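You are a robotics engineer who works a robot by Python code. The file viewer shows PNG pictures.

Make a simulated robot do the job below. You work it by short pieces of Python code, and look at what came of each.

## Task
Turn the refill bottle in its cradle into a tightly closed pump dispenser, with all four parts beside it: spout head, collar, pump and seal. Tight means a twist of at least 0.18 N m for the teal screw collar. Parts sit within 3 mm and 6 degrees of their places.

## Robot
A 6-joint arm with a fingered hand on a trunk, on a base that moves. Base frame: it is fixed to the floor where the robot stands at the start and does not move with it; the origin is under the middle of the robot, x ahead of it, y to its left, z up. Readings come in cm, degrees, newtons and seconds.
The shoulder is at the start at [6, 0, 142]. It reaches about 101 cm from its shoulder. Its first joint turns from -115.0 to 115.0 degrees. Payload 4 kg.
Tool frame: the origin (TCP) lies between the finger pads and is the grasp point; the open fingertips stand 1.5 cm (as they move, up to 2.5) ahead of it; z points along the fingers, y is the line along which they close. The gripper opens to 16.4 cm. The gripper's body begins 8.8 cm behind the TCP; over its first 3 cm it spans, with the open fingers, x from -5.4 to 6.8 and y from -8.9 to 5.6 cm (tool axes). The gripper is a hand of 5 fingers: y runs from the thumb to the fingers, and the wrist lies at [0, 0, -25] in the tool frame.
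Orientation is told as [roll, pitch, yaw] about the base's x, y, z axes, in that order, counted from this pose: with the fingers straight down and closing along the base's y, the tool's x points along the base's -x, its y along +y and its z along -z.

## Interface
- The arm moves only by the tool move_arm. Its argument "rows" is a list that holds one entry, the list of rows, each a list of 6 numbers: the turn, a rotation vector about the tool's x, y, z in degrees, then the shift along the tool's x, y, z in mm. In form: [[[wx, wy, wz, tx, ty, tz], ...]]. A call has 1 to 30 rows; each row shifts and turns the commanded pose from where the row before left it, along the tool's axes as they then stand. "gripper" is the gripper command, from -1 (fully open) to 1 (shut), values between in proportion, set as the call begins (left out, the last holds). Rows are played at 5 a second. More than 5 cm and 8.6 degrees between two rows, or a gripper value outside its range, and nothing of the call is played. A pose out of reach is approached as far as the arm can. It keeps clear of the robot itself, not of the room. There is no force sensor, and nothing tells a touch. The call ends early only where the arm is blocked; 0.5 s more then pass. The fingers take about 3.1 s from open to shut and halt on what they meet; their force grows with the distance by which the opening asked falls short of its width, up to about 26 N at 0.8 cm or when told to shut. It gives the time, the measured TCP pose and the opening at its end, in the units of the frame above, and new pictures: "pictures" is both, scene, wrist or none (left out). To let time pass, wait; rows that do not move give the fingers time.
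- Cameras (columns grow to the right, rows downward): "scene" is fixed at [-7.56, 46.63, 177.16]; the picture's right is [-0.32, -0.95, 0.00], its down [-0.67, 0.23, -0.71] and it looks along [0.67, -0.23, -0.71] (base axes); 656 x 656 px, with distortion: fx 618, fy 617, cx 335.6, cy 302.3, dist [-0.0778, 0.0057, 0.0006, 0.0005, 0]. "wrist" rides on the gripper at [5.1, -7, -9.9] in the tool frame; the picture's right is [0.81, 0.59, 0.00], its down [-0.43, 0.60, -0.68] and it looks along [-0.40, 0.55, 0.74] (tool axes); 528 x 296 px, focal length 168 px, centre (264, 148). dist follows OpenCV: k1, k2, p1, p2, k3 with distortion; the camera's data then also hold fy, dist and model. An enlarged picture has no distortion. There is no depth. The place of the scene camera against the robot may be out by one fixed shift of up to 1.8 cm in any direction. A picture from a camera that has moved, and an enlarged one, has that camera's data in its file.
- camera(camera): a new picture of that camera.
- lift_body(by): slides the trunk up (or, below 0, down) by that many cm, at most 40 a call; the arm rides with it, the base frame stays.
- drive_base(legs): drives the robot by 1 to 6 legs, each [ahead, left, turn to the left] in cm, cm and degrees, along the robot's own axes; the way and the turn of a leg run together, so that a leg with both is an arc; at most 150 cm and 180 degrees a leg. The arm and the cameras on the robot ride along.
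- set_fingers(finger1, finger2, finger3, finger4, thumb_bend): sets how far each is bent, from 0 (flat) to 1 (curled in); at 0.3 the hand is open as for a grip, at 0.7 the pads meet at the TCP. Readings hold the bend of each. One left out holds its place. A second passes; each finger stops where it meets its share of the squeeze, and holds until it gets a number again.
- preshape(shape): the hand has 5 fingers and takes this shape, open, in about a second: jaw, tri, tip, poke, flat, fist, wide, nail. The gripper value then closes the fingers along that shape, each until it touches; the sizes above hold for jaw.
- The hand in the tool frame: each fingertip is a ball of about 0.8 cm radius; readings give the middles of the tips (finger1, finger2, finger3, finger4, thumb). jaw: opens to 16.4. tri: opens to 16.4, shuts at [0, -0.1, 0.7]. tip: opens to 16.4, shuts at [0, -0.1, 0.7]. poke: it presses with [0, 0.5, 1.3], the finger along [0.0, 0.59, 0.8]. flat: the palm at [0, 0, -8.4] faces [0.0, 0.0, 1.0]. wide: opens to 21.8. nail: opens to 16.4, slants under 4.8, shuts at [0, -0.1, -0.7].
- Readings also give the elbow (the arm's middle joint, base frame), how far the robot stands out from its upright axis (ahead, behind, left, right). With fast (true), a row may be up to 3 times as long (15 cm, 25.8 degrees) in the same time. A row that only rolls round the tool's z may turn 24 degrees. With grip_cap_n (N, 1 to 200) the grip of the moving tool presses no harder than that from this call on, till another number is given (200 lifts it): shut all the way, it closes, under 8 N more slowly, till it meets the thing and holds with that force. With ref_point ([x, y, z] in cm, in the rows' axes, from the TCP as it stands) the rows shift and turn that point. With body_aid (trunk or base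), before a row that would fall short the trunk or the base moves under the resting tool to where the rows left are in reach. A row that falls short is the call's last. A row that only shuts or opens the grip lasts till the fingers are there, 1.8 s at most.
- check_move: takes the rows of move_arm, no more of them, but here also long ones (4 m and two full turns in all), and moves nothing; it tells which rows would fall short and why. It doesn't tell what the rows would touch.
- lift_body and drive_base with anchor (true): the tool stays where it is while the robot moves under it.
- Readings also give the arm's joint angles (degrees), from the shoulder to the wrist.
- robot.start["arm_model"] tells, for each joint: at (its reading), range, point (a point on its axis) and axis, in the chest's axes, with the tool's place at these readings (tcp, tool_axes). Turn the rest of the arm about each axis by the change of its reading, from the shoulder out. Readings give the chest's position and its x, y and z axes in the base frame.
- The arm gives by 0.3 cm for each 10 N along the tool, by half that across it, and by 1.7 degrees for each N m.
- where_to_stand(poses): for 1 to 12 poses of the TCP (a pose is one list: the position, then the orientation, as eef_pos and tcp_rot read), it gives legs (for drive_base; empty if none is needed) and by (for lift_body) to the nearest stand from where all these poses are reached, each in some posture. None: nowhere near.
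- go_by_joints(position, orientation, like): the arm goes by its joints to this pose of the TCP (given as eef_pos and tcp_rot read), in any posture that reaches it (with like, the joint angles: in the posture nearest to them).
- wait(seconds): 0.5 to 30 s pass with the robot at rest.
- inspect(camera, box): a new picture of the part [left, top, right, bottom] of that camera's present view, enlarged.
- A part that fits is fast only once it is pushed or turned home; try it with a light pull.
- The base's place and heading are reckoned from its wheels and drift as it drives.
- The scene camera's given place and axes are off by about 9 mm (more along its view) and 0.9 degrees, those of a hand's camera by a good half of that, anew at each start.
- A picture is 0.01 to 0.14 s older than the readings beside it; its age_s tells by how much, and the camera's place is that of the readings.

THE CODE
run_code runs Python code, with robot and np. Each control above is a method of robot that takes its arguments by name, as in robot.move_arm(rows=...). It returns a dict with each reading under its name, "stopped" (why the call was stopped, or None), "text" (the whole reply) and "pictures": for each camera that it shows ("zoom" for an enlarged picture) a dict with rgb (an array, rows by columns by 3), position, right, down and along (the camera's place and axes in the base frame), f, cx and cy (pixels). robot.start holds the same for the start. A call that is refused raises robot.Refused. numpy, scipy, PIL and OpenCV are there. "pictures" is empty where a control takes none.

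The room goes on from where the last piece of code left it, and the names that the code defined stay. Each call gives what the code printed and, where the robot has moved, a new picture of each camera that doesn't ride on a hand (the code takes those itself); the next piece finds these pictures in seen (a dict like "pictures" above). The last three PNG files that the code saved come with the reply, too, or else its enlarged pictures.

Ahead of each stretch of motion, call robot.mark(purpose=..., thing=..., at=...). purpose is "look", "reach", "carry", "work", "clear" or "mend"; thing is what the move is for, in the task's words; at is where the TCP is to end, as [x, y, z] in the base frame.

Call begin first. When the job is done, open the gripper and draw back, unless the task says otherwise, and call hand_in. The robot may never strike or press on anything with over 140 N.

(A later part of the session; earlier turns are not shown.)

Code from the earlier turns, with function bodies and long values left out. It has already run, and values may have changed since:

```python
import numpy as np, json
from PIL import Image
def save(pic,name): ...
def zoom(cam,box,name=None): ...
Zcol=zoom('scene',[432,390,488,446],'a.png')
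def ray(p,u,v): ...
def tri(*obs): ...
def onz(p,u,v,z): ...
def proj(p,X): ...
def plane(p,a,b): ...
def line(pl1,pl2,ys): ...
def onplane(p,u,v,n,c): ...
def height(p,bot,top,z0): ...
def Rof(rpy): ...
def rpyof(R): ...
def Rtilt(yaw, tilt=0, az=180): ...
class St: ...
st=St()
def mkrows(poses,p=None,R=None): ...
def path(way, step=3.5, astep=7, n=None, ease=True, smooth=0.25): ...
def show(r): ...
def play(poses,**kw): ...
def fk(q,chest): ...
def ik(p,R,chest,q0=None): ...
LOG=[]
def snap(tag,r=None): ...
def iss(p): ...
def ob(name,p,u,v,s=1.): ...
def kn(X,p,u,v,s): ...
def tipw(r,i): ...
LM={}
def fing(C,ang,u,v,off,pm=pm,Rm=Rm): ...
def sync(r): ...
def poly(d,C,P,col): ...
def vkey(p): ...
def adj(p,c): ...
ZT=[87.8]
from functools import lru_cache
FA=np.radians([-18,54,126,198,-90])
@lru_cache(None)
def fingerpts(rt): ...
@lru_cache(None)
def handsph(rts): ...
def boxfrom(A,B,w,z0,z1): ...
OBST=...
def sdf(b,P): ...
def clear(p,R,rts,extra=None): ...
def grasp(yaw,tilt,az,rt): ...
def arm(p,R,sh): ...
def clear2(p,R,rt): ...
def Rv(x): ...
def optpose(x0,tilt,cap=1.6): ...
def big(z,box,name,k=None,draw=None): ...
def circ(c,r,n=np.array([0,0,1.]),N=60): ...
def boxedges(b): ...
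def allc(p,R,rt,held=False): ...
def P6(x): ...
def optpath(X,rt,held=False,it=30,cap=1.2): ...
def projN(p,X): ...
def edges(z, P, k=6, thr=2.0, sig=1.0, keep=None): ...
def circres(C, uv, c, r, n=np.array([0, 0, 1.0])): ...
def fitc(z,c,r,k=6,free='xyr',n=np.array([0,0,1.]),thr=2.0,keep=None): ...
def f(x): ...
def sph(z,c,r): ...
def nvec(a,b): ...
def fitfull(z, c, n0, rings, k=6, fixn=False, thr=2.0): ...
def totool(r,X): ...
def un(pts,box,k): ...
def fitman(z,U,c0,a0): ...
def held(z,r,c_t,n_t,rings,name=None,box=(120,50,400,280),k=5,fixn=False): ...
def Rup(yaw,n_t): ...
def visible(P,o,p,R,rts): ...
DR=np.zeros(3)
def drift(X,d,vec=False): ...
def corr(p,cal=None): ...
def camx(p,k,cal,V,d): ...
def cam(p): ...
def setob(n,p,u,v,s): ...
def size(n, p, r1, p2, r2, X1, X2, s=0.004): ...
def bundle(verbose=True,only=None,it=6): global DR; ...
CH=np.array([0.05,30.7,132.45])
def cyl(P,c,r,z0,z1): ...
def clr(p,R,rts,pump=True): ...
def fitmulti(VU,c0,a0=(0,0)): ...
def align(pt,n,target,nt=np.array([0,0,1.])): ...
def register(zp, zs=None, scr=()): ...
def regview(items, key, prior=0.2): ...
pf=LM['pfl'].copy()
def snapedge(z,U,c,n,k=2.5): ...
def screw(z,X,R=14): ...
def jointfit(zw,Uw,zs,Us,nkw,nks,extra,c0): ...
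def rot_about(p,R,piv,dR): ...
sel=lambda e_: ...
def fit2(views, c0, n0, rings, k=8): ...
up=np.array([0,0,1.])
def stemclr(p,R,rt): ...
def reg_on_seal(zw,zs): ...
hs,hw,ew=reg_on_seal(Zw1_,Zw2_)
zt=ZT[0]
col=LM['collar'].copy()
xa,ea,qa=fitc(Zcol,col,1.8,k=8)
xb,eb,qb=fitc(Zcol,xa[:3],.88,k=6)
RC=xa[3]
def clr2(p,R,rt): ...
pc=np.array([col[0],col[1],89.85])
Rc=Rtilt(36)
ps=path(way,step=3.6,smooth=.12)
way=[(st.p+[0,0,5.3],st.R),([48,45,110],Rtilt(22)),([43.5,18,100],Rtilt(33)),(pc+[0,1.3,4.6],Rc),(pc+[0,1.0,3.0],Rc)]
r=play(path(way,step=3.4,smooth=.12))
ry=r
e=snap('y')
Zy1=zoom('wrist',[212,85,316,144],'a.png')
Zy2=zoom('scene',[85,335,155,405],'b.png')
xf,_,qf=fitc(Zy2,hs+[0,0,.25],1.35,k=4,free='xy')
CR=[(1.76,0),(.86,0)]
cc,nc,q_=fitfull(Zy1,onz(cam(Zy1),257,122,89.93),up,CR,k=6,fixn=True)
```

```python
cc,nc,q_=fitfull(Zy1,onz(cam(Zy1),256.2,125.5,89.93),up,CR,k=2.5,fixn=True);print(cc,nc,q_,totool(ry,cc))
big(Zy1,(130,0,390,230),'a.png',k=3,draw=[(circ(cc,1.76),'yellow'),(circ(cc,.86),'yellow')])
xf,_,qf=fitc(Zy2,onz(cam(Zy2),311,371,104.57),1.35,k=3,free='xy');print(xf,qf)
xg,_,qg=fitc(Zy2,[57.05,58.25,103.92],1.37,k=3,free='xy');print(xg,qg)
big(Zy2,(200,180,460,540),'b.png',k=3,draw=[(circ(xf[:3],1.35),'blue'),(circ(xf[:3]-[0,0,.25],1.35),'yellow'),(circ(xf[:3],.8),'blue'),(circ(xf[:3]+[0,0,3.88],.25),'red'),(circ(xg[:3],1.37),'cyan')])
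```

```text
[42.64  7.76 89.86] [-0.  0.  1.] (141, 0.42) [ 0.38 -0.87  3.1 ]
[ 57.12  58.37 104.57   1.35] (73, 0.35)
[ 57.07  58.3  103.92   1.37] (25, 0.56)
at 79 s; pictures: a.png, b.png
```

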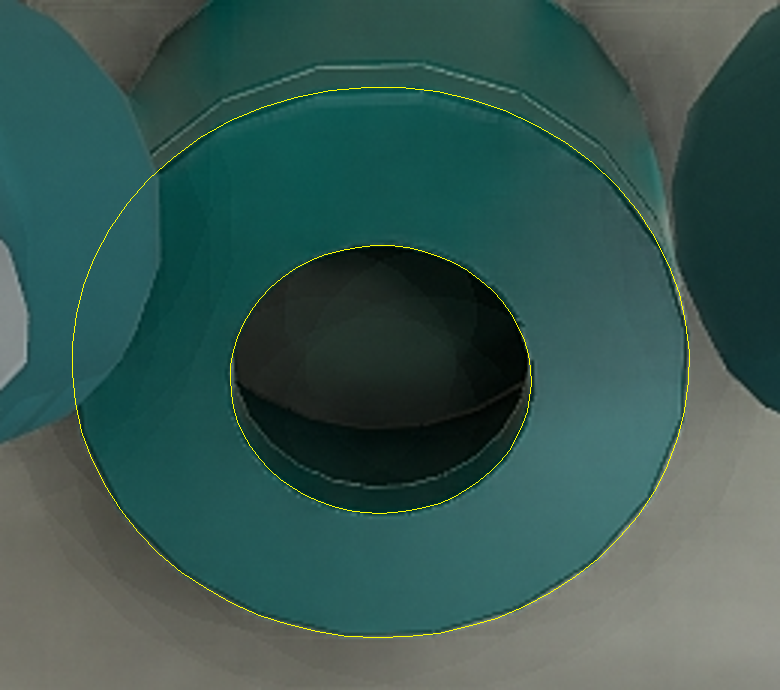

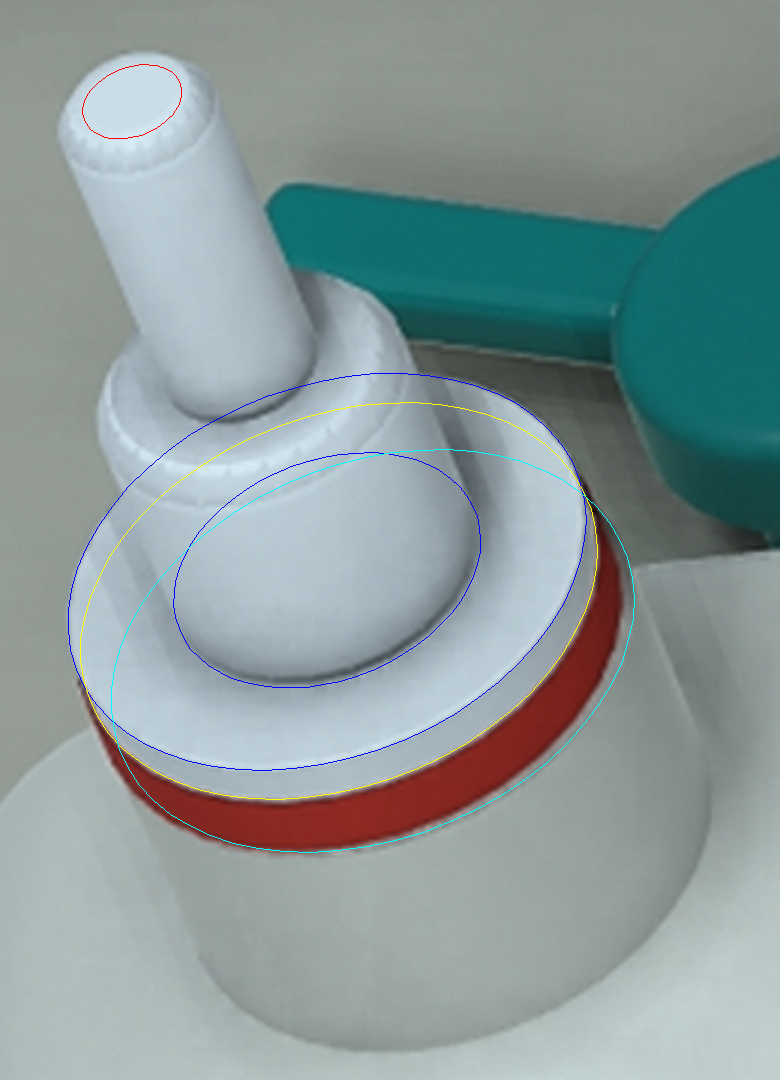

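```python
hs=np.array([57.11,58.36,104.32]);pc=np.array([42.72,7.77,89.72])
r=play(path([(pc+[0,.55,1.7],Rc),(pc+[0,.15,.6],Rc),(pc,Rc)],n=5,smooth=.1))
r=play([(st.p,st.R)]*3,gripper=1,grip_cap_n=18); rz=r; print(r['fingertips'])
Zz1=zoom('wrist',[212,104,316,163],'b.png')
Rm=Rof(rz['tcp_rot']);print(proj(cam(Zz1),cc))
```

```text
{'time': 80.2, 'eef_pos': [42.52, 7.67, 89.68], 'tcp_rot': [0.1, -0.1, 35.5], 'grip_width': 5.41, 'bend': [0.57, 0.57, 0.57, 0.57, 0.57], 'joint angles': [32.5, 48.5, 0.0, 116.8, 0.3, 14.6, -158.0], 'elbow': [30.67, 15.2, 152.86], 'stopped': None}
err [-0.2  -0.1  -0.04] [ 0.14 -0.02 -0.5 ]
{'time': 82.1, 'eef_pos': [42.52, 7.68, 89.68], 'tcp_rot': [-0.1, -0.1, 35.5], 'grip_width': 3.02, 'bend': [0.64, 0.63, 0.63, 0.63, 0.63], 'joint angles': [32.5, 48.5, 0.0, 116.8, 0.3, 14.6, -157.9], 'elbow': [30.67, 15.2, 152.86], 'stopped': None}
err [-0.2  -0.09 -0.04] [-0.02 -0.14 -0.5 ]
[[1.99, -0.59, 0.43], [1.26, 1.76, 0.58], [-1.35, 1.72, 0.64], [-2.19, -0.73, 0.58], [0.02, -2.03, 0.59]]
[268.34 198.73]
at 82 s; pictures: scene, b.png
```

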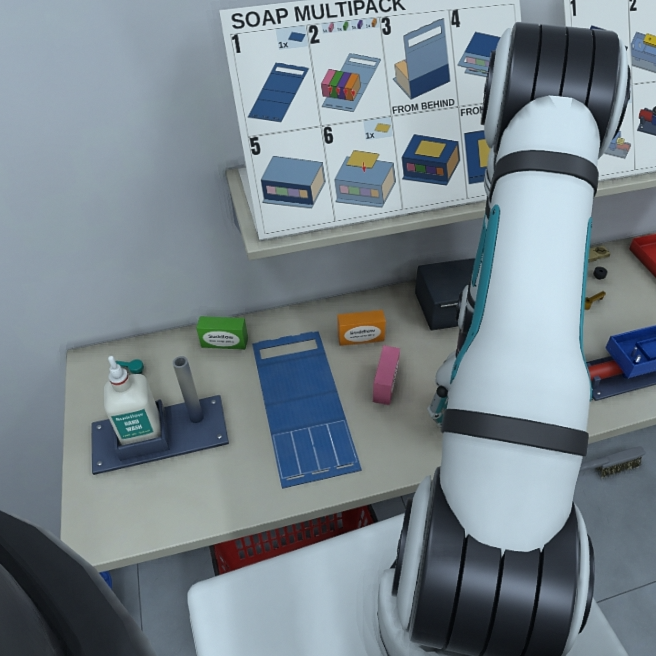

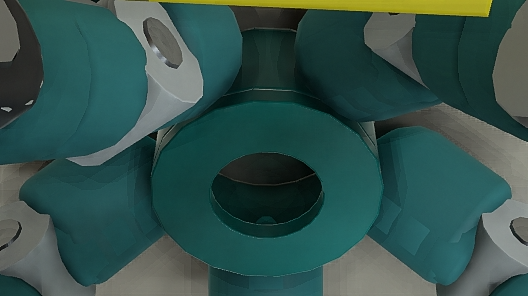

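```python
cc2,nc2,q_=fitfull(Zz1,onz(cam(Zz1),268,195,89.86),up,CR,k=3);print(cc2,nc2,q_);cc_t=totool(rz,cc2);nc_t=Rm.T@nc2;print(cc_t,nc_t)
big(Zz1,(130,60,410,296),'a.png',k=3,draw=[(circ(cc2,1.76,nc2),'yellow'),(circ(cc2,.86,nc2),'yellow')])
_hs=handsph
@lru_cache(None)
def handsph(rts): return np.vstack([_hs(rts),[[6.5,-8.9,-11,1.8],[3.5,-4.8,-12.5,1.6]]])
YC=100;Rn=Rtilt(YC);pn=hs+[0,0,6.9]
way=[(st.p+[0,.3,2.5],Rc),(st.p+[0,3.5,7],Rc),([43,22,103],Rtilt(52)),([44,43,110],Rtilt(80)),([51,55.5,113],Rtilt(96)),(pn+[-.5,-.2,1.2],Rn),(pn,Rn)]
ps=path(way,step=3.3,astep=7,smooth=.12);print(len(ps))
col=np.array([0,0,0.])
for p,R in ps: print(p,clr2(p,R,2.2)[[0,1,3,4,6,7]],ik(p,R,CH,[0,40,0,100,0,40,-160])[0][[0,6]])
print(robot.check_move(rows=[mkrows(ps)])['text'])
```

```text
[42.67  7.71 89.87] [0.01 0.01 1.  ] (148, 0.42)
[-0.14 -0.06 -0.19] [-0.01  0.01 -1.  ]
25
[42.72  8.07 91.5 ] [46.15 36.79  9.61 11.02  1.41  6.99] [  31.51 -157.31]
[42.72  8.78 93.17] [45.34 36.14  9.39 10.67  2.39  7.04] [  30.7  -156.52]
[42.72  9.89 94.78] [44.22 35.12  9.4  10.54  4.09  6.81] [  29.4  -155.23]
[42.73 11.2  96.39] [42.96 33.92  9.21 10.59  5.79  6.48] [  27.82 -153.67]
[42.76 12.98 97.72] [41.35 32.39  9.05 10.45  7.77  6.21] [  25.59 -153.99]
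[42.82 15.09 98.96] [39.47 30.63  9.03 10.35 10.07  6.32] [  22.83 -154.39]
[ 42.88  17.37 100.29] [37.42 28.8   9.1  10.35 12.59  7.2 ] [  19.73 -154.7 ]
[ 42.94  19.81 101.72] [35.2  26.59  9.2  10.47 15.31  8.48] [  16.28 -154.91]
[ 43.03  22.47 103.1 ] [32.89 24.08  9.42 10.6  18.23 10.15] [  12.39 -154.9 ]
[ 43.16  25.44 104.15] [29.87 21.39  8.75 10.51 21.3  11.87] [   7.92 -154.43]
[ 43.31  28.55 105.18] [26.72 18.84  7.74  9.51 24.51 13.97] [   3.18 -153.85]
[ 43.46  31.72 106.24] [23.64 16.59  6.79  8.55 27.76 16.55] [  -1.66 -153.24]
[ 43.61  34.91 107.3 ] [20.72 14.85  5.96  7.67 31.06 19.21] [  -6.48 -152.7 ]
[ 43.77  38.08 108.36] [18.08 13.52  5.28  6.92 34.37 21.85] [ -11.13 -152.28]
[ 43.91  41.18 109.39] [15.85 12.69  4.74  6.32 37.64 24.54] [ -15.52 -152.04]
[ 44.61  44.05 110.25] [13.79 11.66  3.73  5.38 40.68 26.93] [ -19.13 -152.22]
[ 46.03  46.63 110.87] [11.71 10.16  2.77  4.97 43.41 28.99] [ -21.74 -152.9 ]
[ 47.39  49.04 111.45] [ 9.71  9.3   4.13  6.19 45.99 31.09] [ -23.94 -153.8 ]
[ 48.65  51.3  111.99] [ 8.05  9.1   6.55  8.28 48.43 33.17] [ -25.81 -154.82]
[ 49.82  53.39 112.49] [ 6.48  9.48  9.15 10.62 50.73 35.2 ] [ -27.4 -155.9]
[ 51.05  55.17 112.85] [ 4.99  9.68 11.44 12.83 52.72 36.94] [ -28.52 -157.25]
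[ 52.7   56.31 112.82] [ 3.6   9.42 12.89 14.35 54.03 38.02] [ -28.75 -158.46]
[ 54.47  57.14 112.64] [ 2.72  9.19 14.   15.56 55.08 38.84] [ -28.63 -159.84]
[ 56.03  57.88 112.27] [ 2.38  9.08 14.98 16.63 55.87 39.54] [ -28.53 -161.15]
[ 57.11  58.36 111.22] [ 1.92  8.53 15.47 17.25 56.05 39.62] [ -28.44 -161.57]
every row is in reach
fingertips at the last pose, as now bent (base frame): [[58.0, 56.5, 110.8], [55.5, 56.7, 110.7], [55.1, 59.4, 110.7], [57.4, 60.6, 110.7], [59.1, 58.7, 110.7]]
at 82 s; pictures: scene, a.png
```

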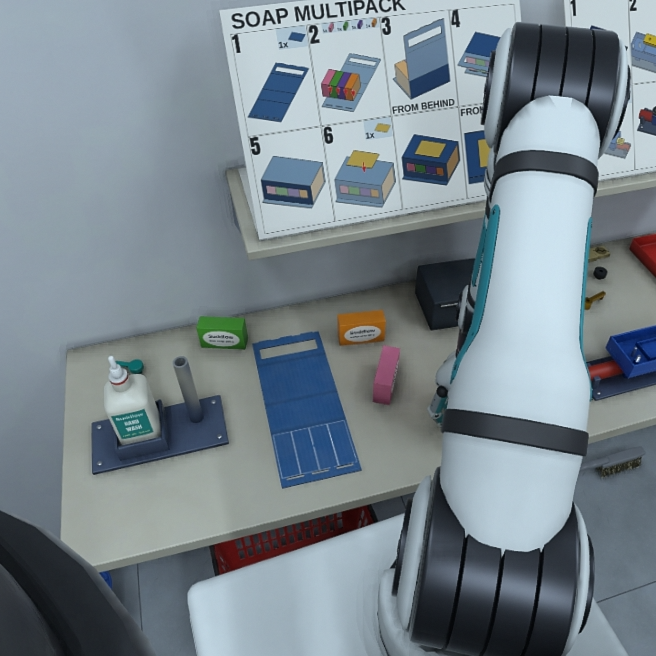

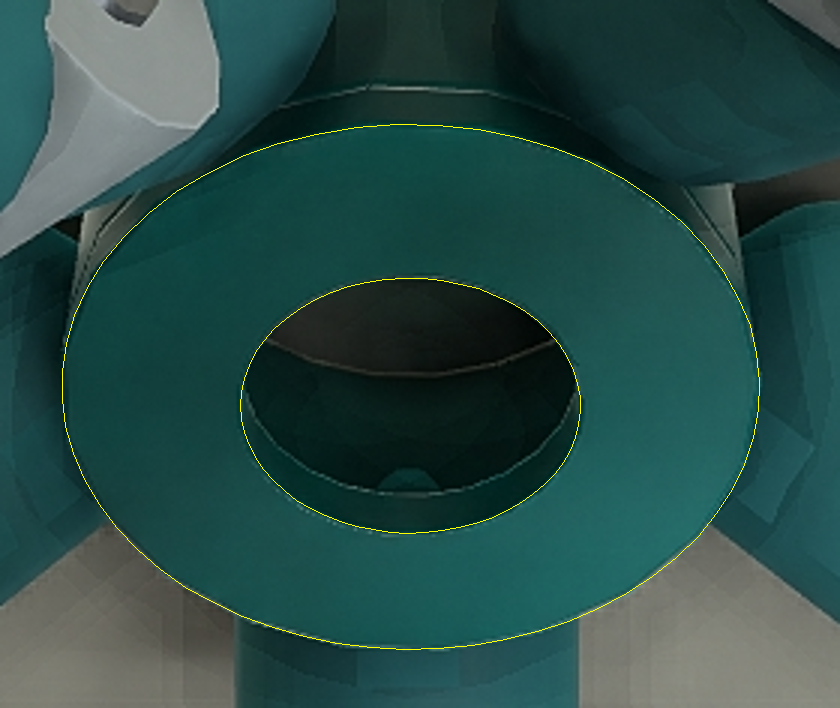

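```python
robot.mark(purpose='carry',thing='collar',at=[57.1,58.4,105.0])
pn=hs+[0,0,6.9]-Rn@(cc_t*[1,1,0])
way[-2:]=[(pn+[-.4,-.15,1.2],Rn),(pn,Rn)]
ps=path(way,step=3.3,astep=7,smooth=.12)
ps+=[(pn-[0,0,d],Rn) for d in (1.0,2.0,2.9,3.6,4.0)]
r=play(ps); rA=r; print(r['fingertips'])
ZA1=zoom('wrist',[212,104,316,163],'a.png'); ZA2=zoom('scene',[80,325,160,405],'b.png');ZA3=zoom('wrist',[190,20,340,105],'c.png')
```

```text
{'time': 89.1, 'eef_pos': [56.98, 58.25, 107.37], 'tcp_rot': [-0.1, 0.0, 99.8], 'grip_width': 3.1, 'bend': [0.64, 0.64, 0.63, 0.63, 0.62], 'joint angles': [-27.9, 39.6, 0.0, 93.4, 0.0, 46.8, -161.6], 'elbow': [28.49, 42.8, 157.35], 'stopped': None}
err [-0.09  0.04  0.15] [ 0.02 -0.1  -0.2 ]
[[1.98, -0.7, 0.54], [1.28, 1.75, 0.55], [-1.34, 1.73, 0.6], [-2.04, -0.75, 0.64], [-0.01, -2.16, 0.55]]
at 89 s; pictures: scene, a.png, b.png, c.png
```

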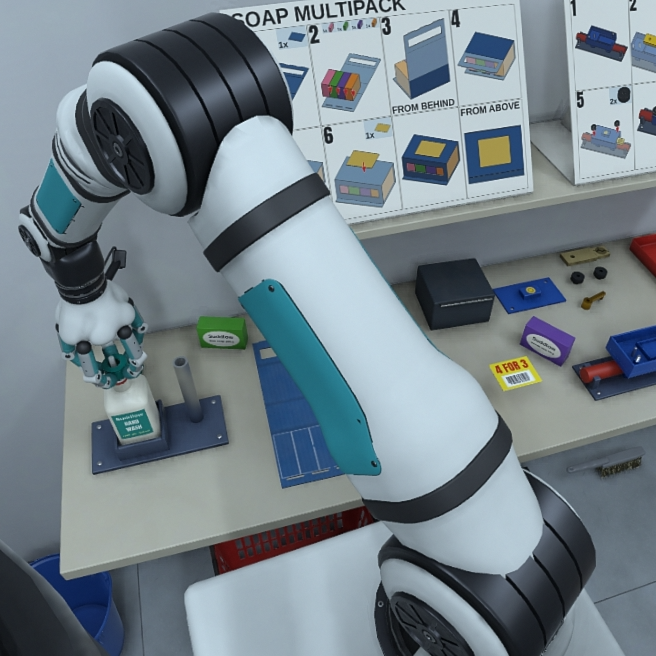

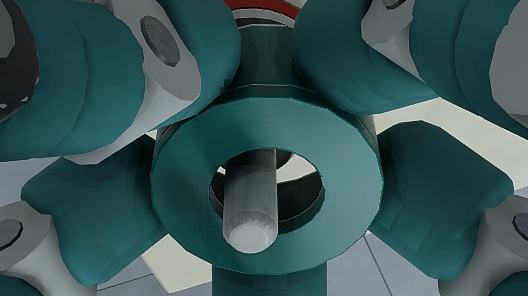

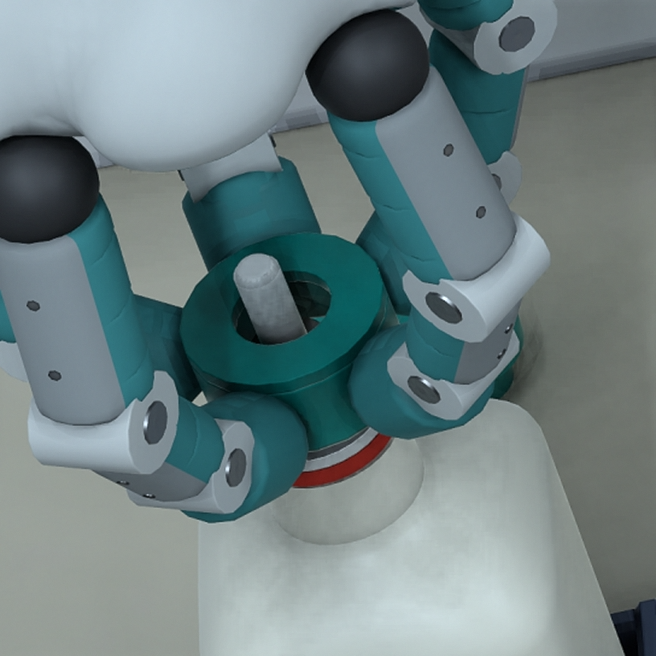

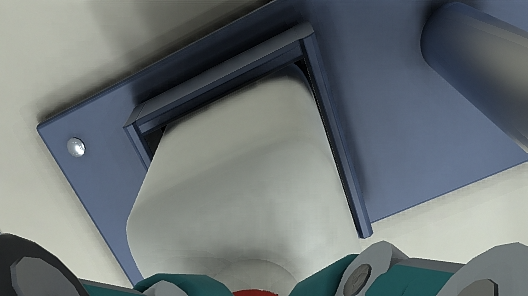

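```python
Rm=Rof(rA['tcp_rot']);pm=np.array(rA['eef_pos'])
stem=np.array([57.12,58.36,108.45]);print('stem scene',onz(cam(ZA2),258,265,108.45),'wrist',onz(cam(ZA1),249,240,108.45))
cw,nw_,q_=fitfull(ZA1,onz(cam(ZA1),268,192,pm[2]+.19),up,CR,k=3);print('wrist',cw,nw_,q_,totool(rA,cw),Rm.T@nw_)
cs,ns,q_=fitfull(ZA2,onz(cam(ZA2),282,308,cw[2]),up,CR,k=3);print('scene',cs,ns,q_)
big(ZA1,(130,0,410,296),'a.png',k=3,draw=[(circ(cw,1.76,nw_),'yellow'),(circ(cw,.86,nw_),'yellow'),(circ(stem,.25),'red'),(circ(hs+[0,0,.25],1.35),'red')])
big(ZA2,(160,210,440,500),'b.png',k=3,draw=[(circ(cs,1.76,ns),'yellow'),(circ(cs,.86,ns),'yellow'),(circ(stem,.25),'red'),(circ(hs+[0,0,.25],1.35),'red')])
```

```text
stem scene [ 57.16  58.3  108.45] wrist [ 57.32  58.53 108.45]
wrist [ 57.25  58.29 107.49] [-0.01  0.02  1.  ] (112, 0.48) [ 0.01 -0.27 -0.12] [-0.02  0.   -1.  ]
scene [ 56.9   58.16 107.52] [ 0. -0.  1.] (155, 0.39)
at 89 s; pictures: a.png, b.png
```

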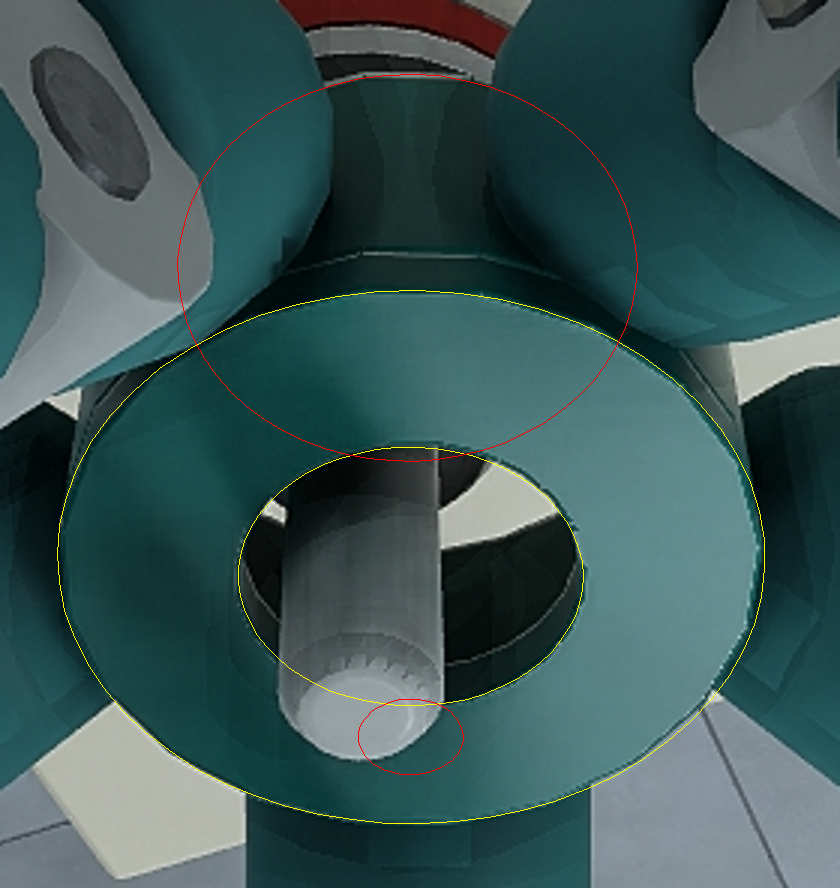

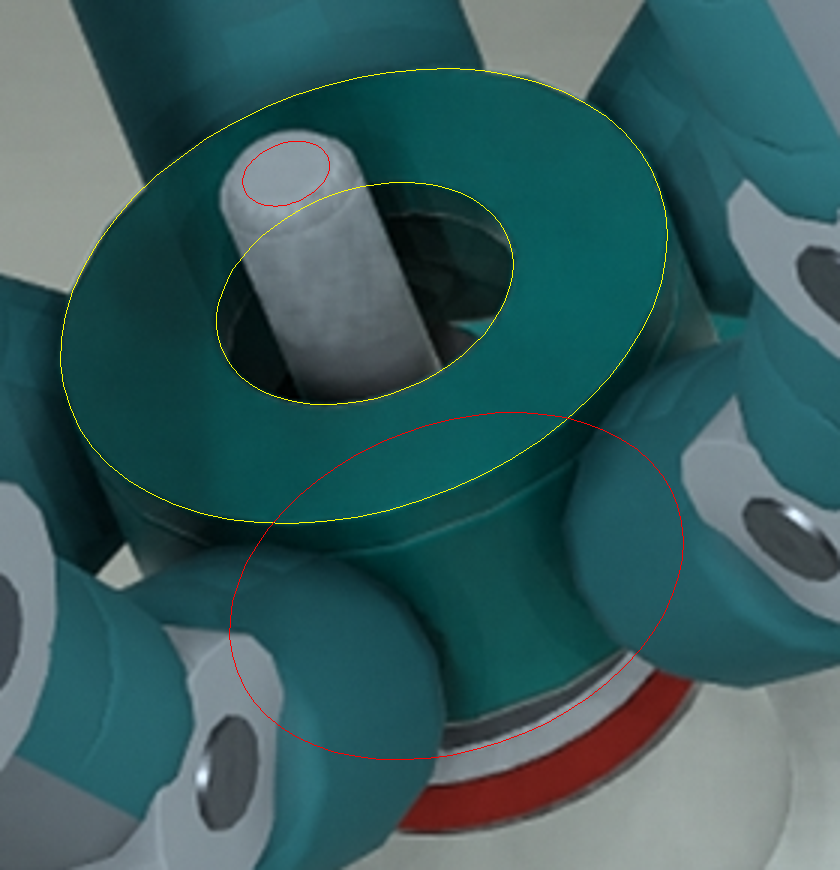

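```python
p0=st.p+[.13,.14,0]
r=play([(p0-[0,0,d],st.R) for d in (.15,.5,.9,1.3,1.7,2.05,2.3)]); rB=r; print(r['fingertips'])
ZB1=zoom('wrist',[212,104,316,176],'a.png'); ZB2=zoom('scene',[80,325,160,405],'b.png')
cs,ns,q_=fitfull(ZB2,np.array([57.12,58.33,105.1]),up,CR,k=8);print('scene',cs,ns,q_)
def ontoaxis(z,X,xy):
    o=cam(z)['position'];d=(X-o);t=(np.array(xy)-o[:2])@d[:2]/(d[:2]@d[:2]);return o+t*d
print(ontoaxis(ZB2,cs,[57.12,58.33]))
```

```text
{'time': 90.8, 'eef_pos': [57.17, 58.47, 105.21], 'tcp_rot': [-0.1, 0.0, 99.8], 'grip_width': 3.1, 'bend': [0.64, 0.64, 0.63, 0.63, 0.62], 'joint angles': [-28.0, 42.1, 0.0, 92.6, 0.0, 45.1, -161.5], 'elbow': [29.24, 43.35, 155.94], 'stopped': None}
err [-0.03  0.12  0.29] [ 0.02 -0.1  -0.2 ]
[[1.98, -0.7, 0.54], [1.28, 1.75, 0.55], [-1.34, 1.73, 0.6], [-2.04, -0.75, 0.64], [-0.04, -2.2, 0.58]]
scene [ 56.61  58.24 105.63] [ 0.09 -0.01  1.  ] (58, 0.46)
[ 57.12  58.34 105.07]
at 91 s; pictures: scene, a.png, b.png
```

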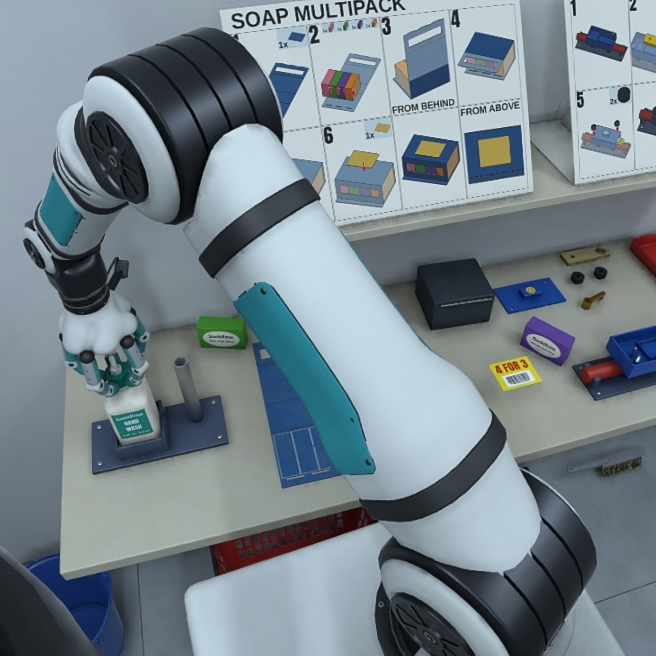

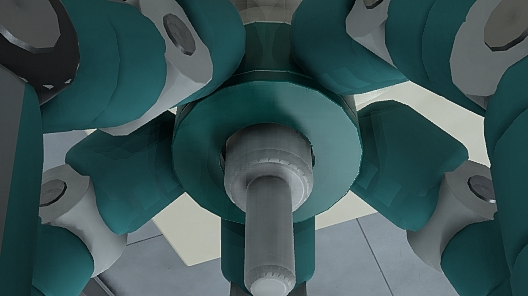

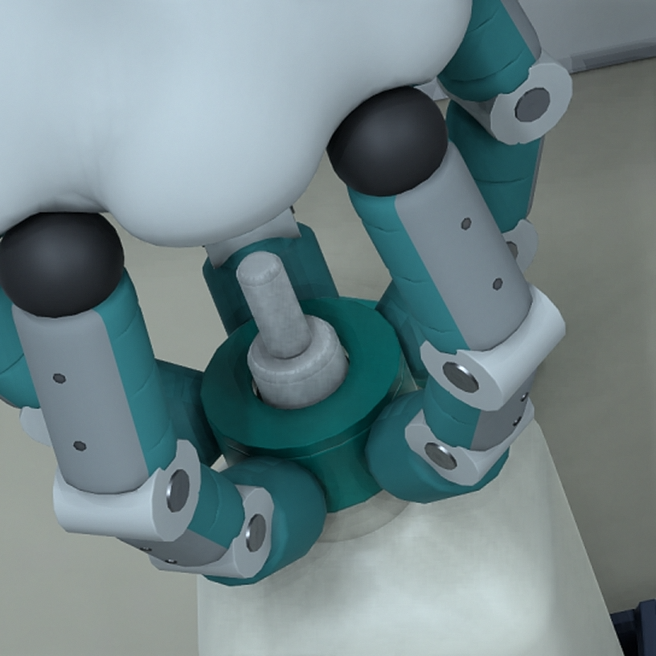

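```python
def colheight(z,uv=None,k=3):
    best=None
    for zz in np.arange(104.7,105.6,.1):
        x,_,q=fitc(z,[57.13,58.33,zz],1.76,k=k,free='xy')
        if best is None or q[0]>best[1][0]: best=(x,q)
    X=ontoaxis(z,best[0][:3],axis);return X,best[1]
axis=onz(cam(ZB2),258,264,108.45)[:2];print(axis)
X,q=colheight(ZB2);print(X,q)
big(ZB2,(180,230,440,560),'b.png',k=3,draw=[(circ(X,1.76),'yellow'),(circ(X-[0,0,2],1.76),'yellow'),(circ(np.r_[axis,108.45],.25),'red'),(circ(np.r_[axis,102.1],1.4),'red')])
ZB3=zoom('wrist',[220,98,308,148],'a.png')
try: print(robot.check_move(rows=[[[0,0,15,0,0,.2]]*18])['text'])
except Exception as ex: print(ex)
```

```text
[57.18 58.3 ]
[ 57.17  58.34 105.43] (74, 0.48)
every row is in reach
fingertips at the last pose, as now bent (base frame): [[59.0, 59.3, 104.0], [58.8, 56.9, 104.0], [56.2, 56.3, 104.0], [55.0, 58.6, 104.0], [56.8, 60.4, 104.0]]
at 91 s; pictures: scene, b.png, a.png
```

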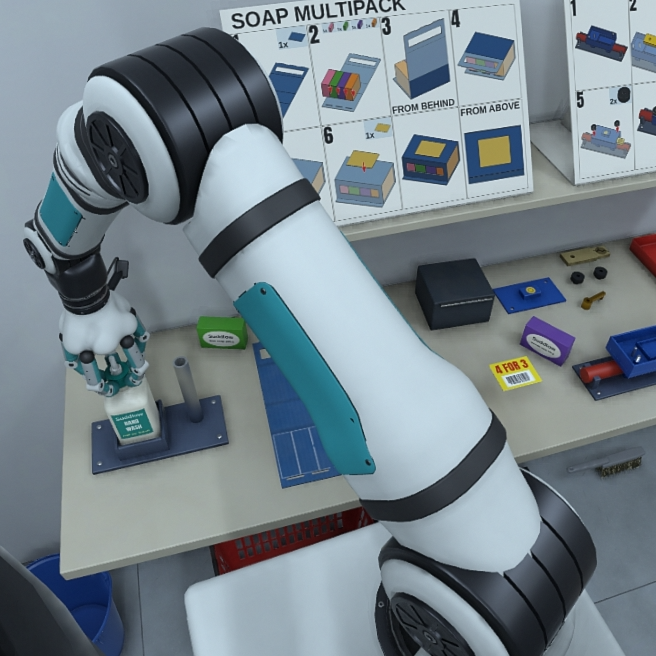

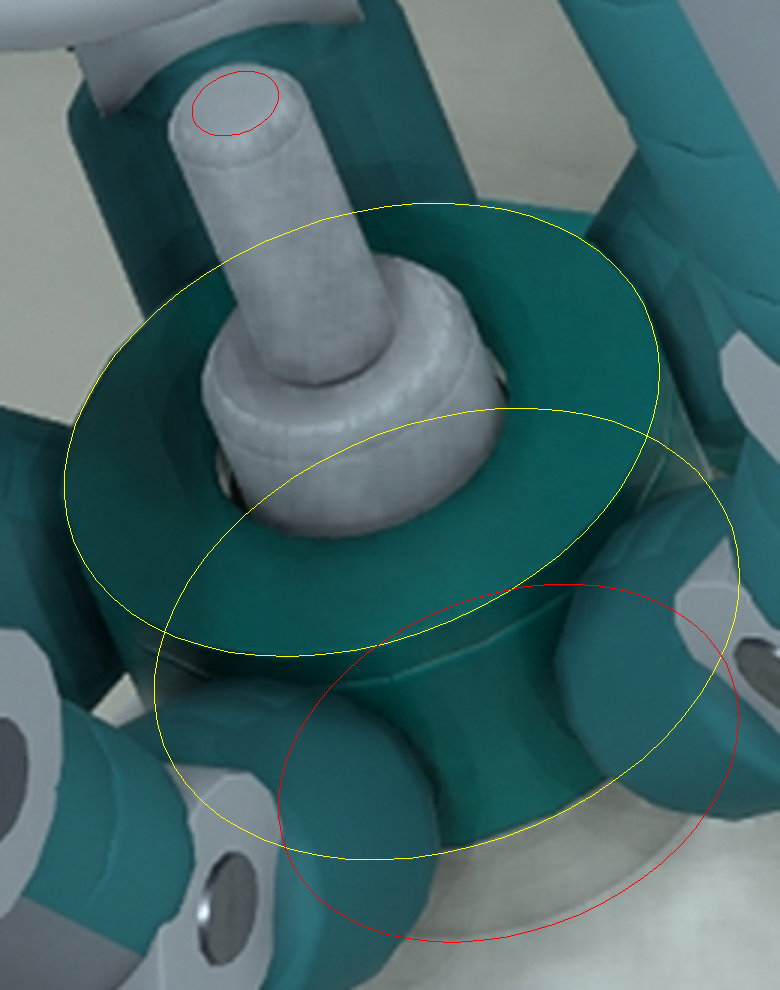

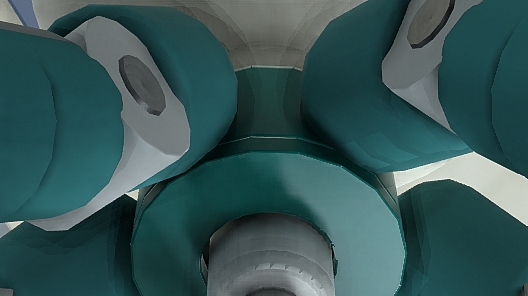

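```python
robot.mark(purpose='work',thing='collar',at=[57.15,58.35,104.7])
st.yaw=YC;cen=st.p+st.R@np.array([-.03,-.05,0])
def turn(deg,dz,step=12,pre=0,**kw):
    n=int(np.ceil(abs(deg)/step));z0=st.p[2];ps=[]
    if pre: ps.append((st.p-[0,0,pre],st.R));z0-=pre
    for i in range(1,n+1):
        R=Rtilt(st.yaw+deg*i/n);p=cen-R@np.array([-.03,-.05,0]);p[2]=z0+dz*i/n;ps.append((p,R))
    st.yaw+=deg;r=play(ps,**kw);print(r['fingertips'],'tip angles',np.degrees((np.arctan2(*np.array(r['fingertips'])[:,[1,0]].T)-FA+np.pi)%(2*np.pi)-np.pi));return r
rC=turn(-144,-.15,pre=.2)
ZC2=zoom('scene',[80,325,160,405],'b.png');ZC3=zoom('wrist',[220,98,308,148],'a.png')
```

```text
{'time': 93.9, 'eef_pos': [57.12, 58.54, 105.23], 'tcp_rot': [-0.1, 0.2, -43.8], 'grip_width': 3.15, 'bend': [0.64, 0.64, 0.63, 0.63, 0.62], 'joint angles': [-28.0, 42.6, 0.0, 92.0, 0.2, 45.5, -18.0], 'elbow': [29.54, 43.62, 155.92], 'stopped': None}
err [-0.14  0.09  0.66] [0.07 0.21 0.2 ]
[[1.98, -0.7, 0.54], [1.28, 1.75, 0.55], [-1.34, 1.73, 0.6], [-2.04, -0.75, 0.64], [0.03, -2.16, 0.53]] tip angles [-1.47 -0.18  1.76  2.19  0.8 ]
at 94 s; pictures: scene, b.png, a.png
```

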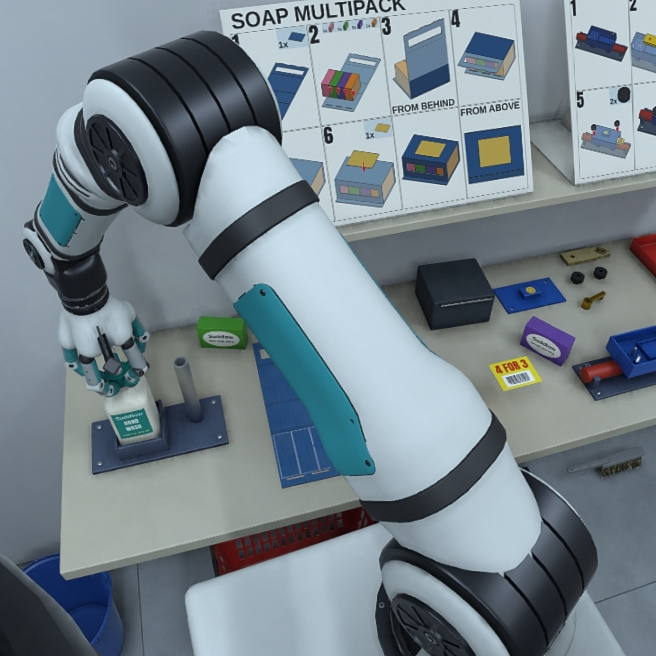

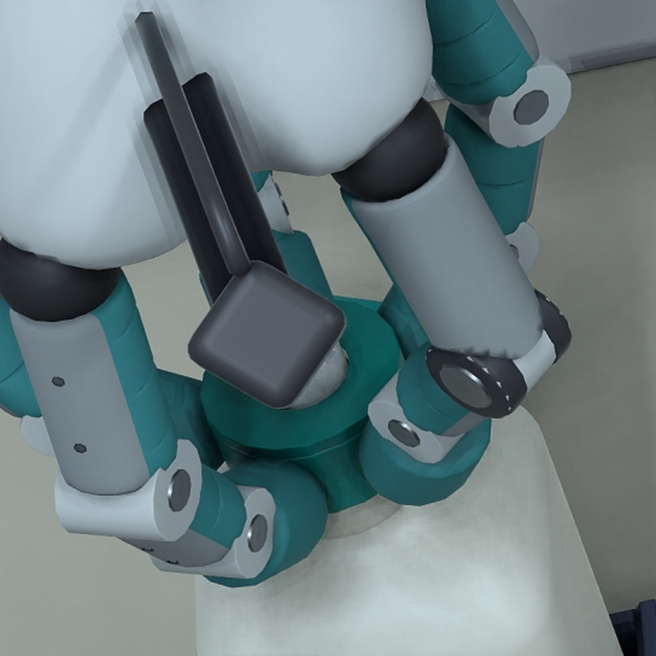

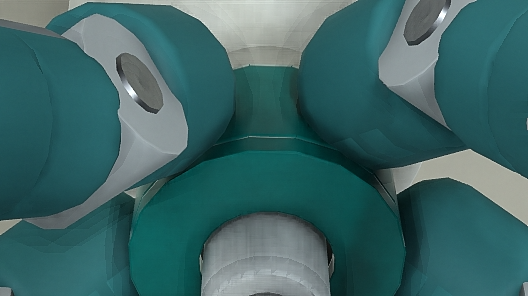

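```python
def pair(za,zb,box,name,k=3):
    a=Image.fromarray(za['rgb']).crop(box);b=Image.fromarray(zb['rgb']).crop(box);w_,h_=a.size
    im=Image.new('RGB',(2*w_*k,h_*k));im.paste(a.resize((w_*k,h_*k),Image.BICUBIC),(0,0));im.paste(b.resize((w_*k,h_*k),Image.BICUBIC),(w_*k,0));im.save(name)
X2,q=colheight(ZC2);print(X,X2,q)
pair(ZB2,ZC2,(190,280,430,560),'a.png',2); pair(ZB3,ZC3,(150,30,390,296),'b.png',2)
```

```text
[ 57.17  58.34 105.43] [ 57.17  58.35 105.42] (56, 0.48)
at 94 s; pictures: a.png, b.png
```

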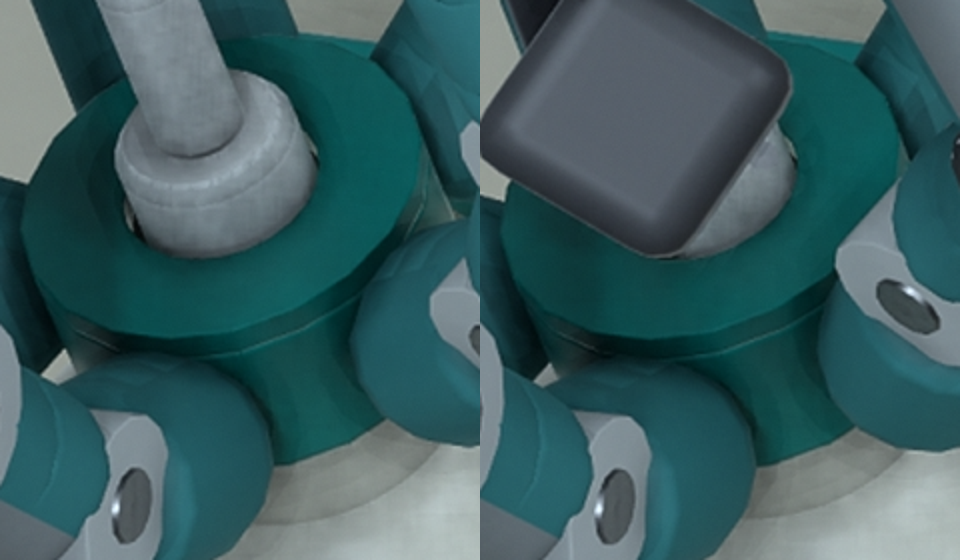

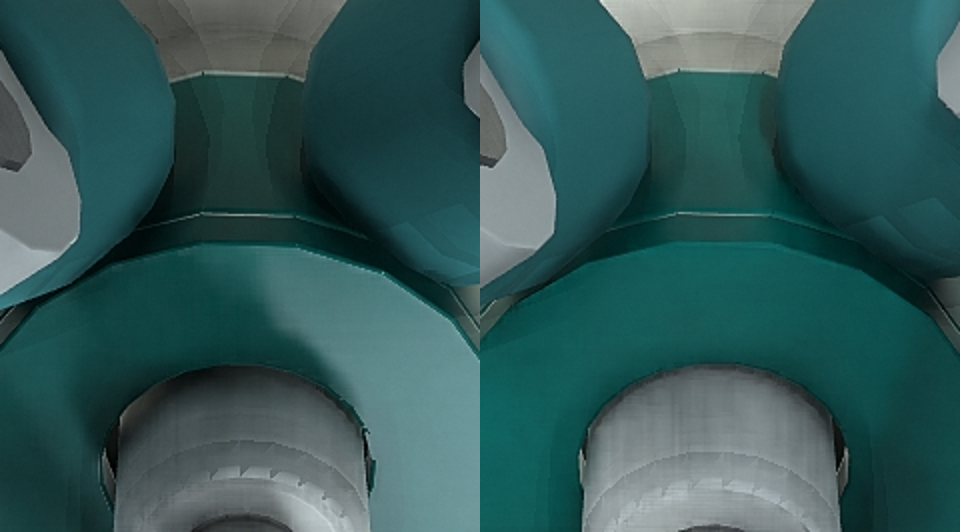

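```python
rD=turn(-182,.0,step=13)
ZD2=zoom('scene',[80,325,160,405],'c.png');ZD3=zoom('wrist',[220,98,308,148])
print(colheight(ZD2))
pair(ZC2,ZD2,(190,280,430,560),'a.png',2); pair(ZC3,ZD3,(150,30,390,296),'b.png',2)
```

```text
{'time': 97.2, 'eef_pos': [57.25, 58.31, 105.01], 'tcp_rot': [-0.3, -0.1, 133.8], 'grip_width': 3.13, 'bend': [0.64, 0.64, 0.63, 0.63, 0.62], 'joint angles': [-27.8, 42.3, 0.0, 92.7, 0.3, 44.6, 164.2], 'elbow': [29.45, 43.14, 155.93], 'stopped': None}
err [ 0.02 -0.03  0.44] [ 0.28 -0.15 -0.2 ]
[[1.98, -0.7, 0.54], [1.28, 1.75, 0.55], [-1.37, 1.81, 0.59], [-2.1, -0.82, 0.56], [0.02, -2.26, 0.59]] tip angles [-1.47 -0.18  1.12  3.33  0.51]
(array([ 57.18,  58.29, 105.23]), (47, 0.45))
at 97 s; pictures: scene, c.png, a.png, b.png
```

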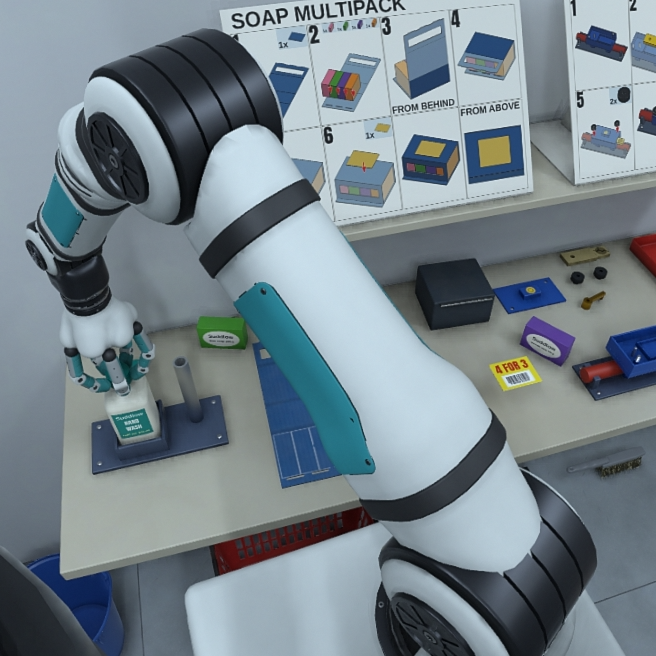

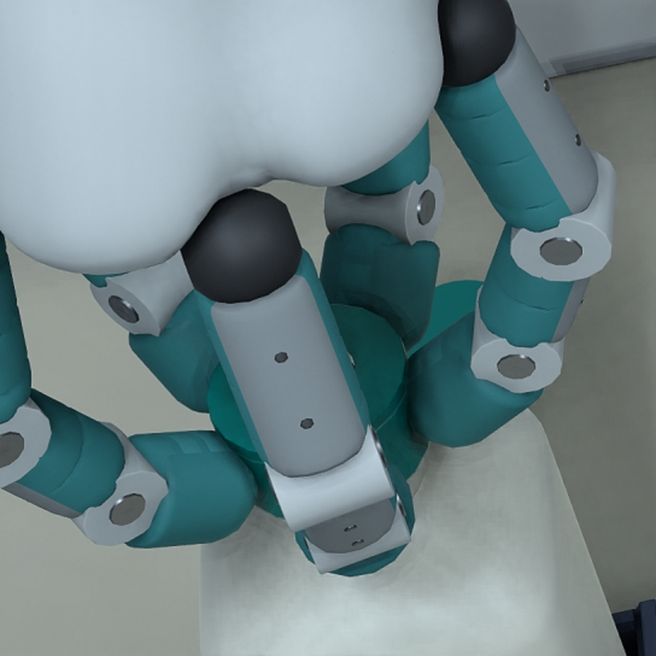

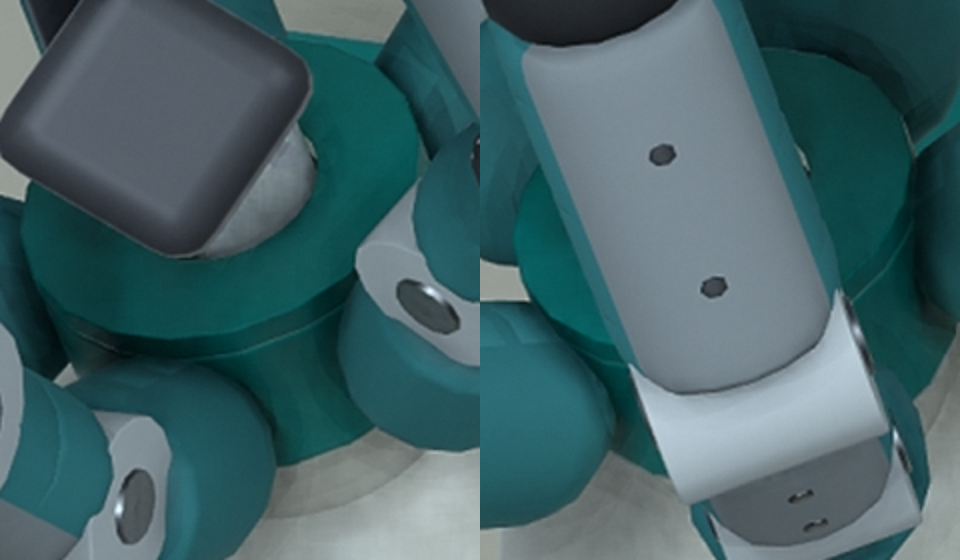

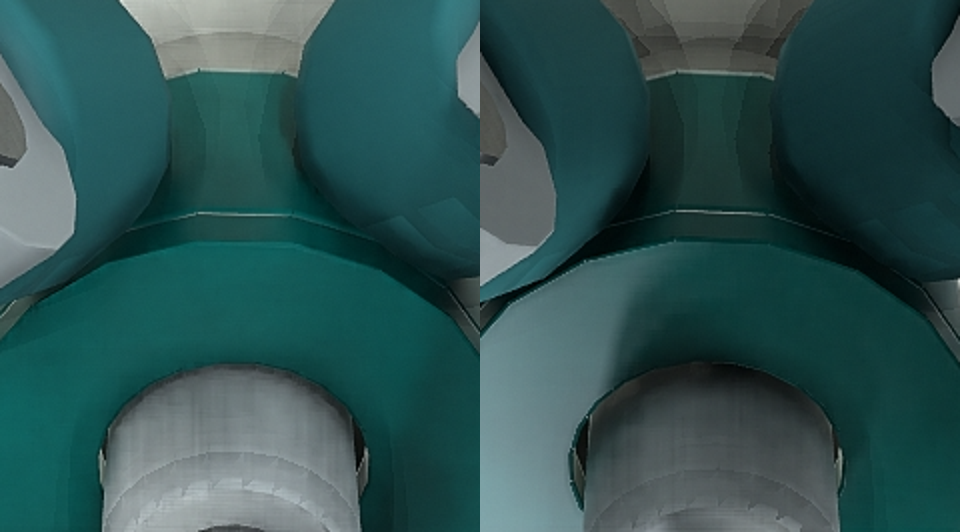

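```python
r=play([(st.p+[0,0,.3],st.R),(st.p+[0,0,.36],st.R),(st.p+[0,0,.36],st.R)],gripper=0.42);print(r['fingertips'])
if np.hypot(*np.array(r['fingertips'])[:,:2].T).min()<2.7: r=play([(st.p,st.R)]*1);print(r['fingertips'])
r=turn(326,0,step=23.5)
ZE2=zoom('scene',[80,325,160,405],'c.png');print(colheight(ZE2))
r=play([(st.p,st.R)]*3,gripper=1,grip_cap_n=18);rE=r;print(r['fingertips'])
ZE3=zoom('wrist',[220,98,308,148],'a.png')
```

```text
{'time': 98.3, 'eef_pos': [57.2, 58.37, 105.05], 'tcp_rot': [-0.2, 0.0, 133.8], 'grip_width': 4.77, 'bend': [0.59, 0.59, 0.59, 0.59, 0.58], 'joint angles': [-27.8, 42.0, 0.0, 93.0, 0.1, 44.8, 164.3], 'elbow': [29.47, 43.2, 155.96], 'stopped': None}
err [-0.03  0.03  0.12] [ 0.14 -0.14 -0.2 ]
[[2.9, -0.97, 0.66], [1.7, 2.35, 0.56], [-1.86, 2.46, 0.56], [-3.04, -0.99, 0.51], [0.0, -3.07, 0.59]]
{'time': 101.8, 'eef_pos': [57.08, 58.33, 104.96], 'tcp_rot': [0.3, 0.0, 99.9], 'grip_width': 4.84, 'bend': [0.58, 0.59, 0.59, 0.58, 0.58], 'joint angles': [-27.8, 42.4, 0.0, 92.5, 0.2, 45.3, -161.8], 'elbow': [29.39, 43.07, 155.71], 'stopped': None}
err [-0.12 -0.02  0.03] [-0.05  0.3  -0.1 ]
[[2.96, -1.05, 0.71], [1.82, 2.48, 0.53], [-1.86, 2.6, 0.55], [-3.13, -1.05, 0.72], [0.01, -3.18, 0.59]] tip angles [-1.53 -0.27 -0.42  0.54  0.18]
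(array([ 57.18,  58.3 , 105.04]), (78, 0.38))
{'time': 103.2, 'eef_pos': [57.08, 58.35, 104.91], 'tcp_rot': [0.3, 0.1, 99.8], 'grip_width': 2.98, 'bend': [0.64, 0.63, 0.63, 0.64, 0.63], 'joint angles': [-27.9, 42.5, 0.0, 92.5, 0.2, 45.2, -161.7], 'elbow': [29.72, 43.29, 155.73], 'stopped': None}
err [-0.12 -0.   -0.02] [-0.15  0.28 -0.2 ]
[[2.1, -0.76, 0.58], [1.36, 1.78, 0.61], [-1.31, 1.91, 0.65], [-1.94, -0.65, 0.59], [-0.05, -2.1, 0.59]]
at 103 s; pictures: scene, c.png, a.png
```

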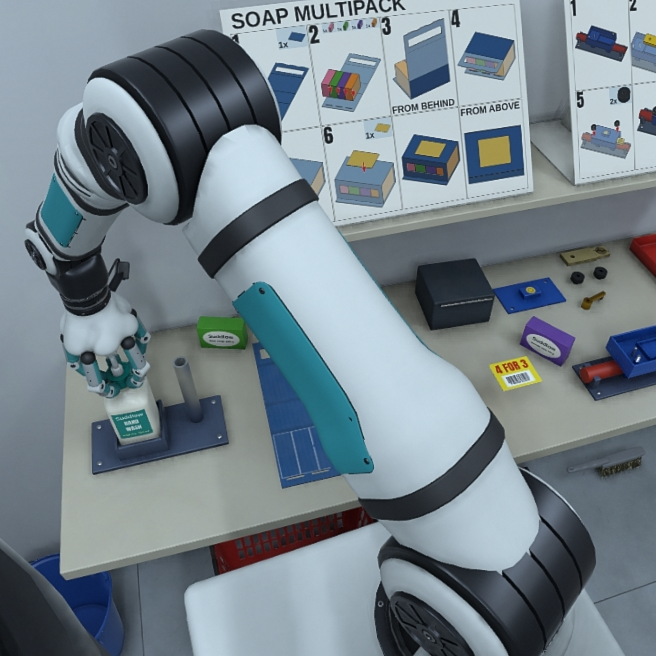

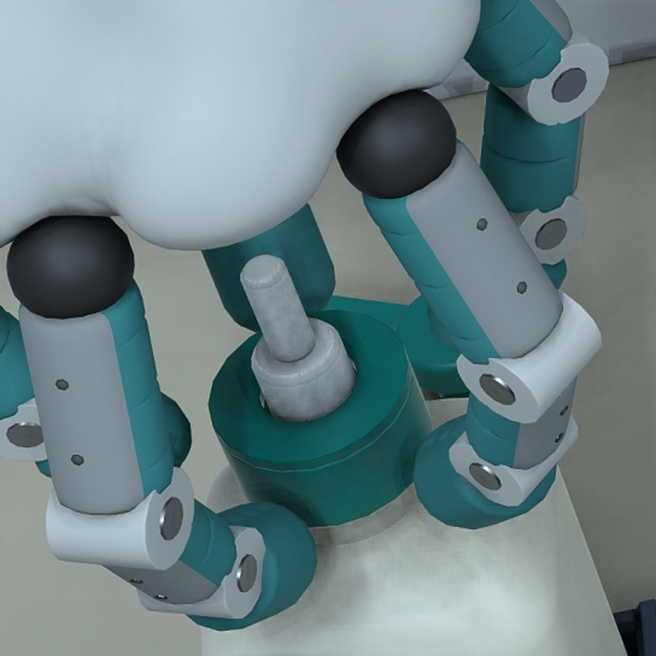

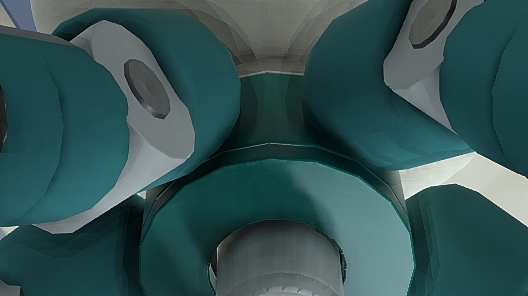

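```python
rF=turn(-144,-.15,step=12,pre=.1)
ZF2=zoom('scene',[85,335,205,455],'c.png');ZF3=zoom('wrist',[220,98,308,148])
pair(ZE3,ZF3,(150,30,390,296),'b.png',2)
```

```text
{'time': 106.2, 'eef_pos': [57.24, 58.42, 104.8], 'tcp_rot': [-0.2, 0.1, -44.4], 'grip_width': 3.04, 'bend': [0.64, 0.63, 0.63, 0.63, 0.63], 'joint angles': [-28.0, 42.7, 0.0, 92.2, -0.1, 45.2, -17.2], 'elbow': [29.63, 43.54, 155.84], 'stopped': None}
err [-0.02 -0.03  0.12] [-0.07  0.21 -0.4 ]
[[2.1, -0.76, 0.58], [1.36, 1.78, 0.61], [-1.31, 1.91, 0.65], [-2.05, -0.67, 0.73], [-0.05, -2.1, 0.59]] tip angles [-1.9  -1.38 -1.56  0.1  -1.36]
at 106 s; pictures: scene, c.png, b.png
```

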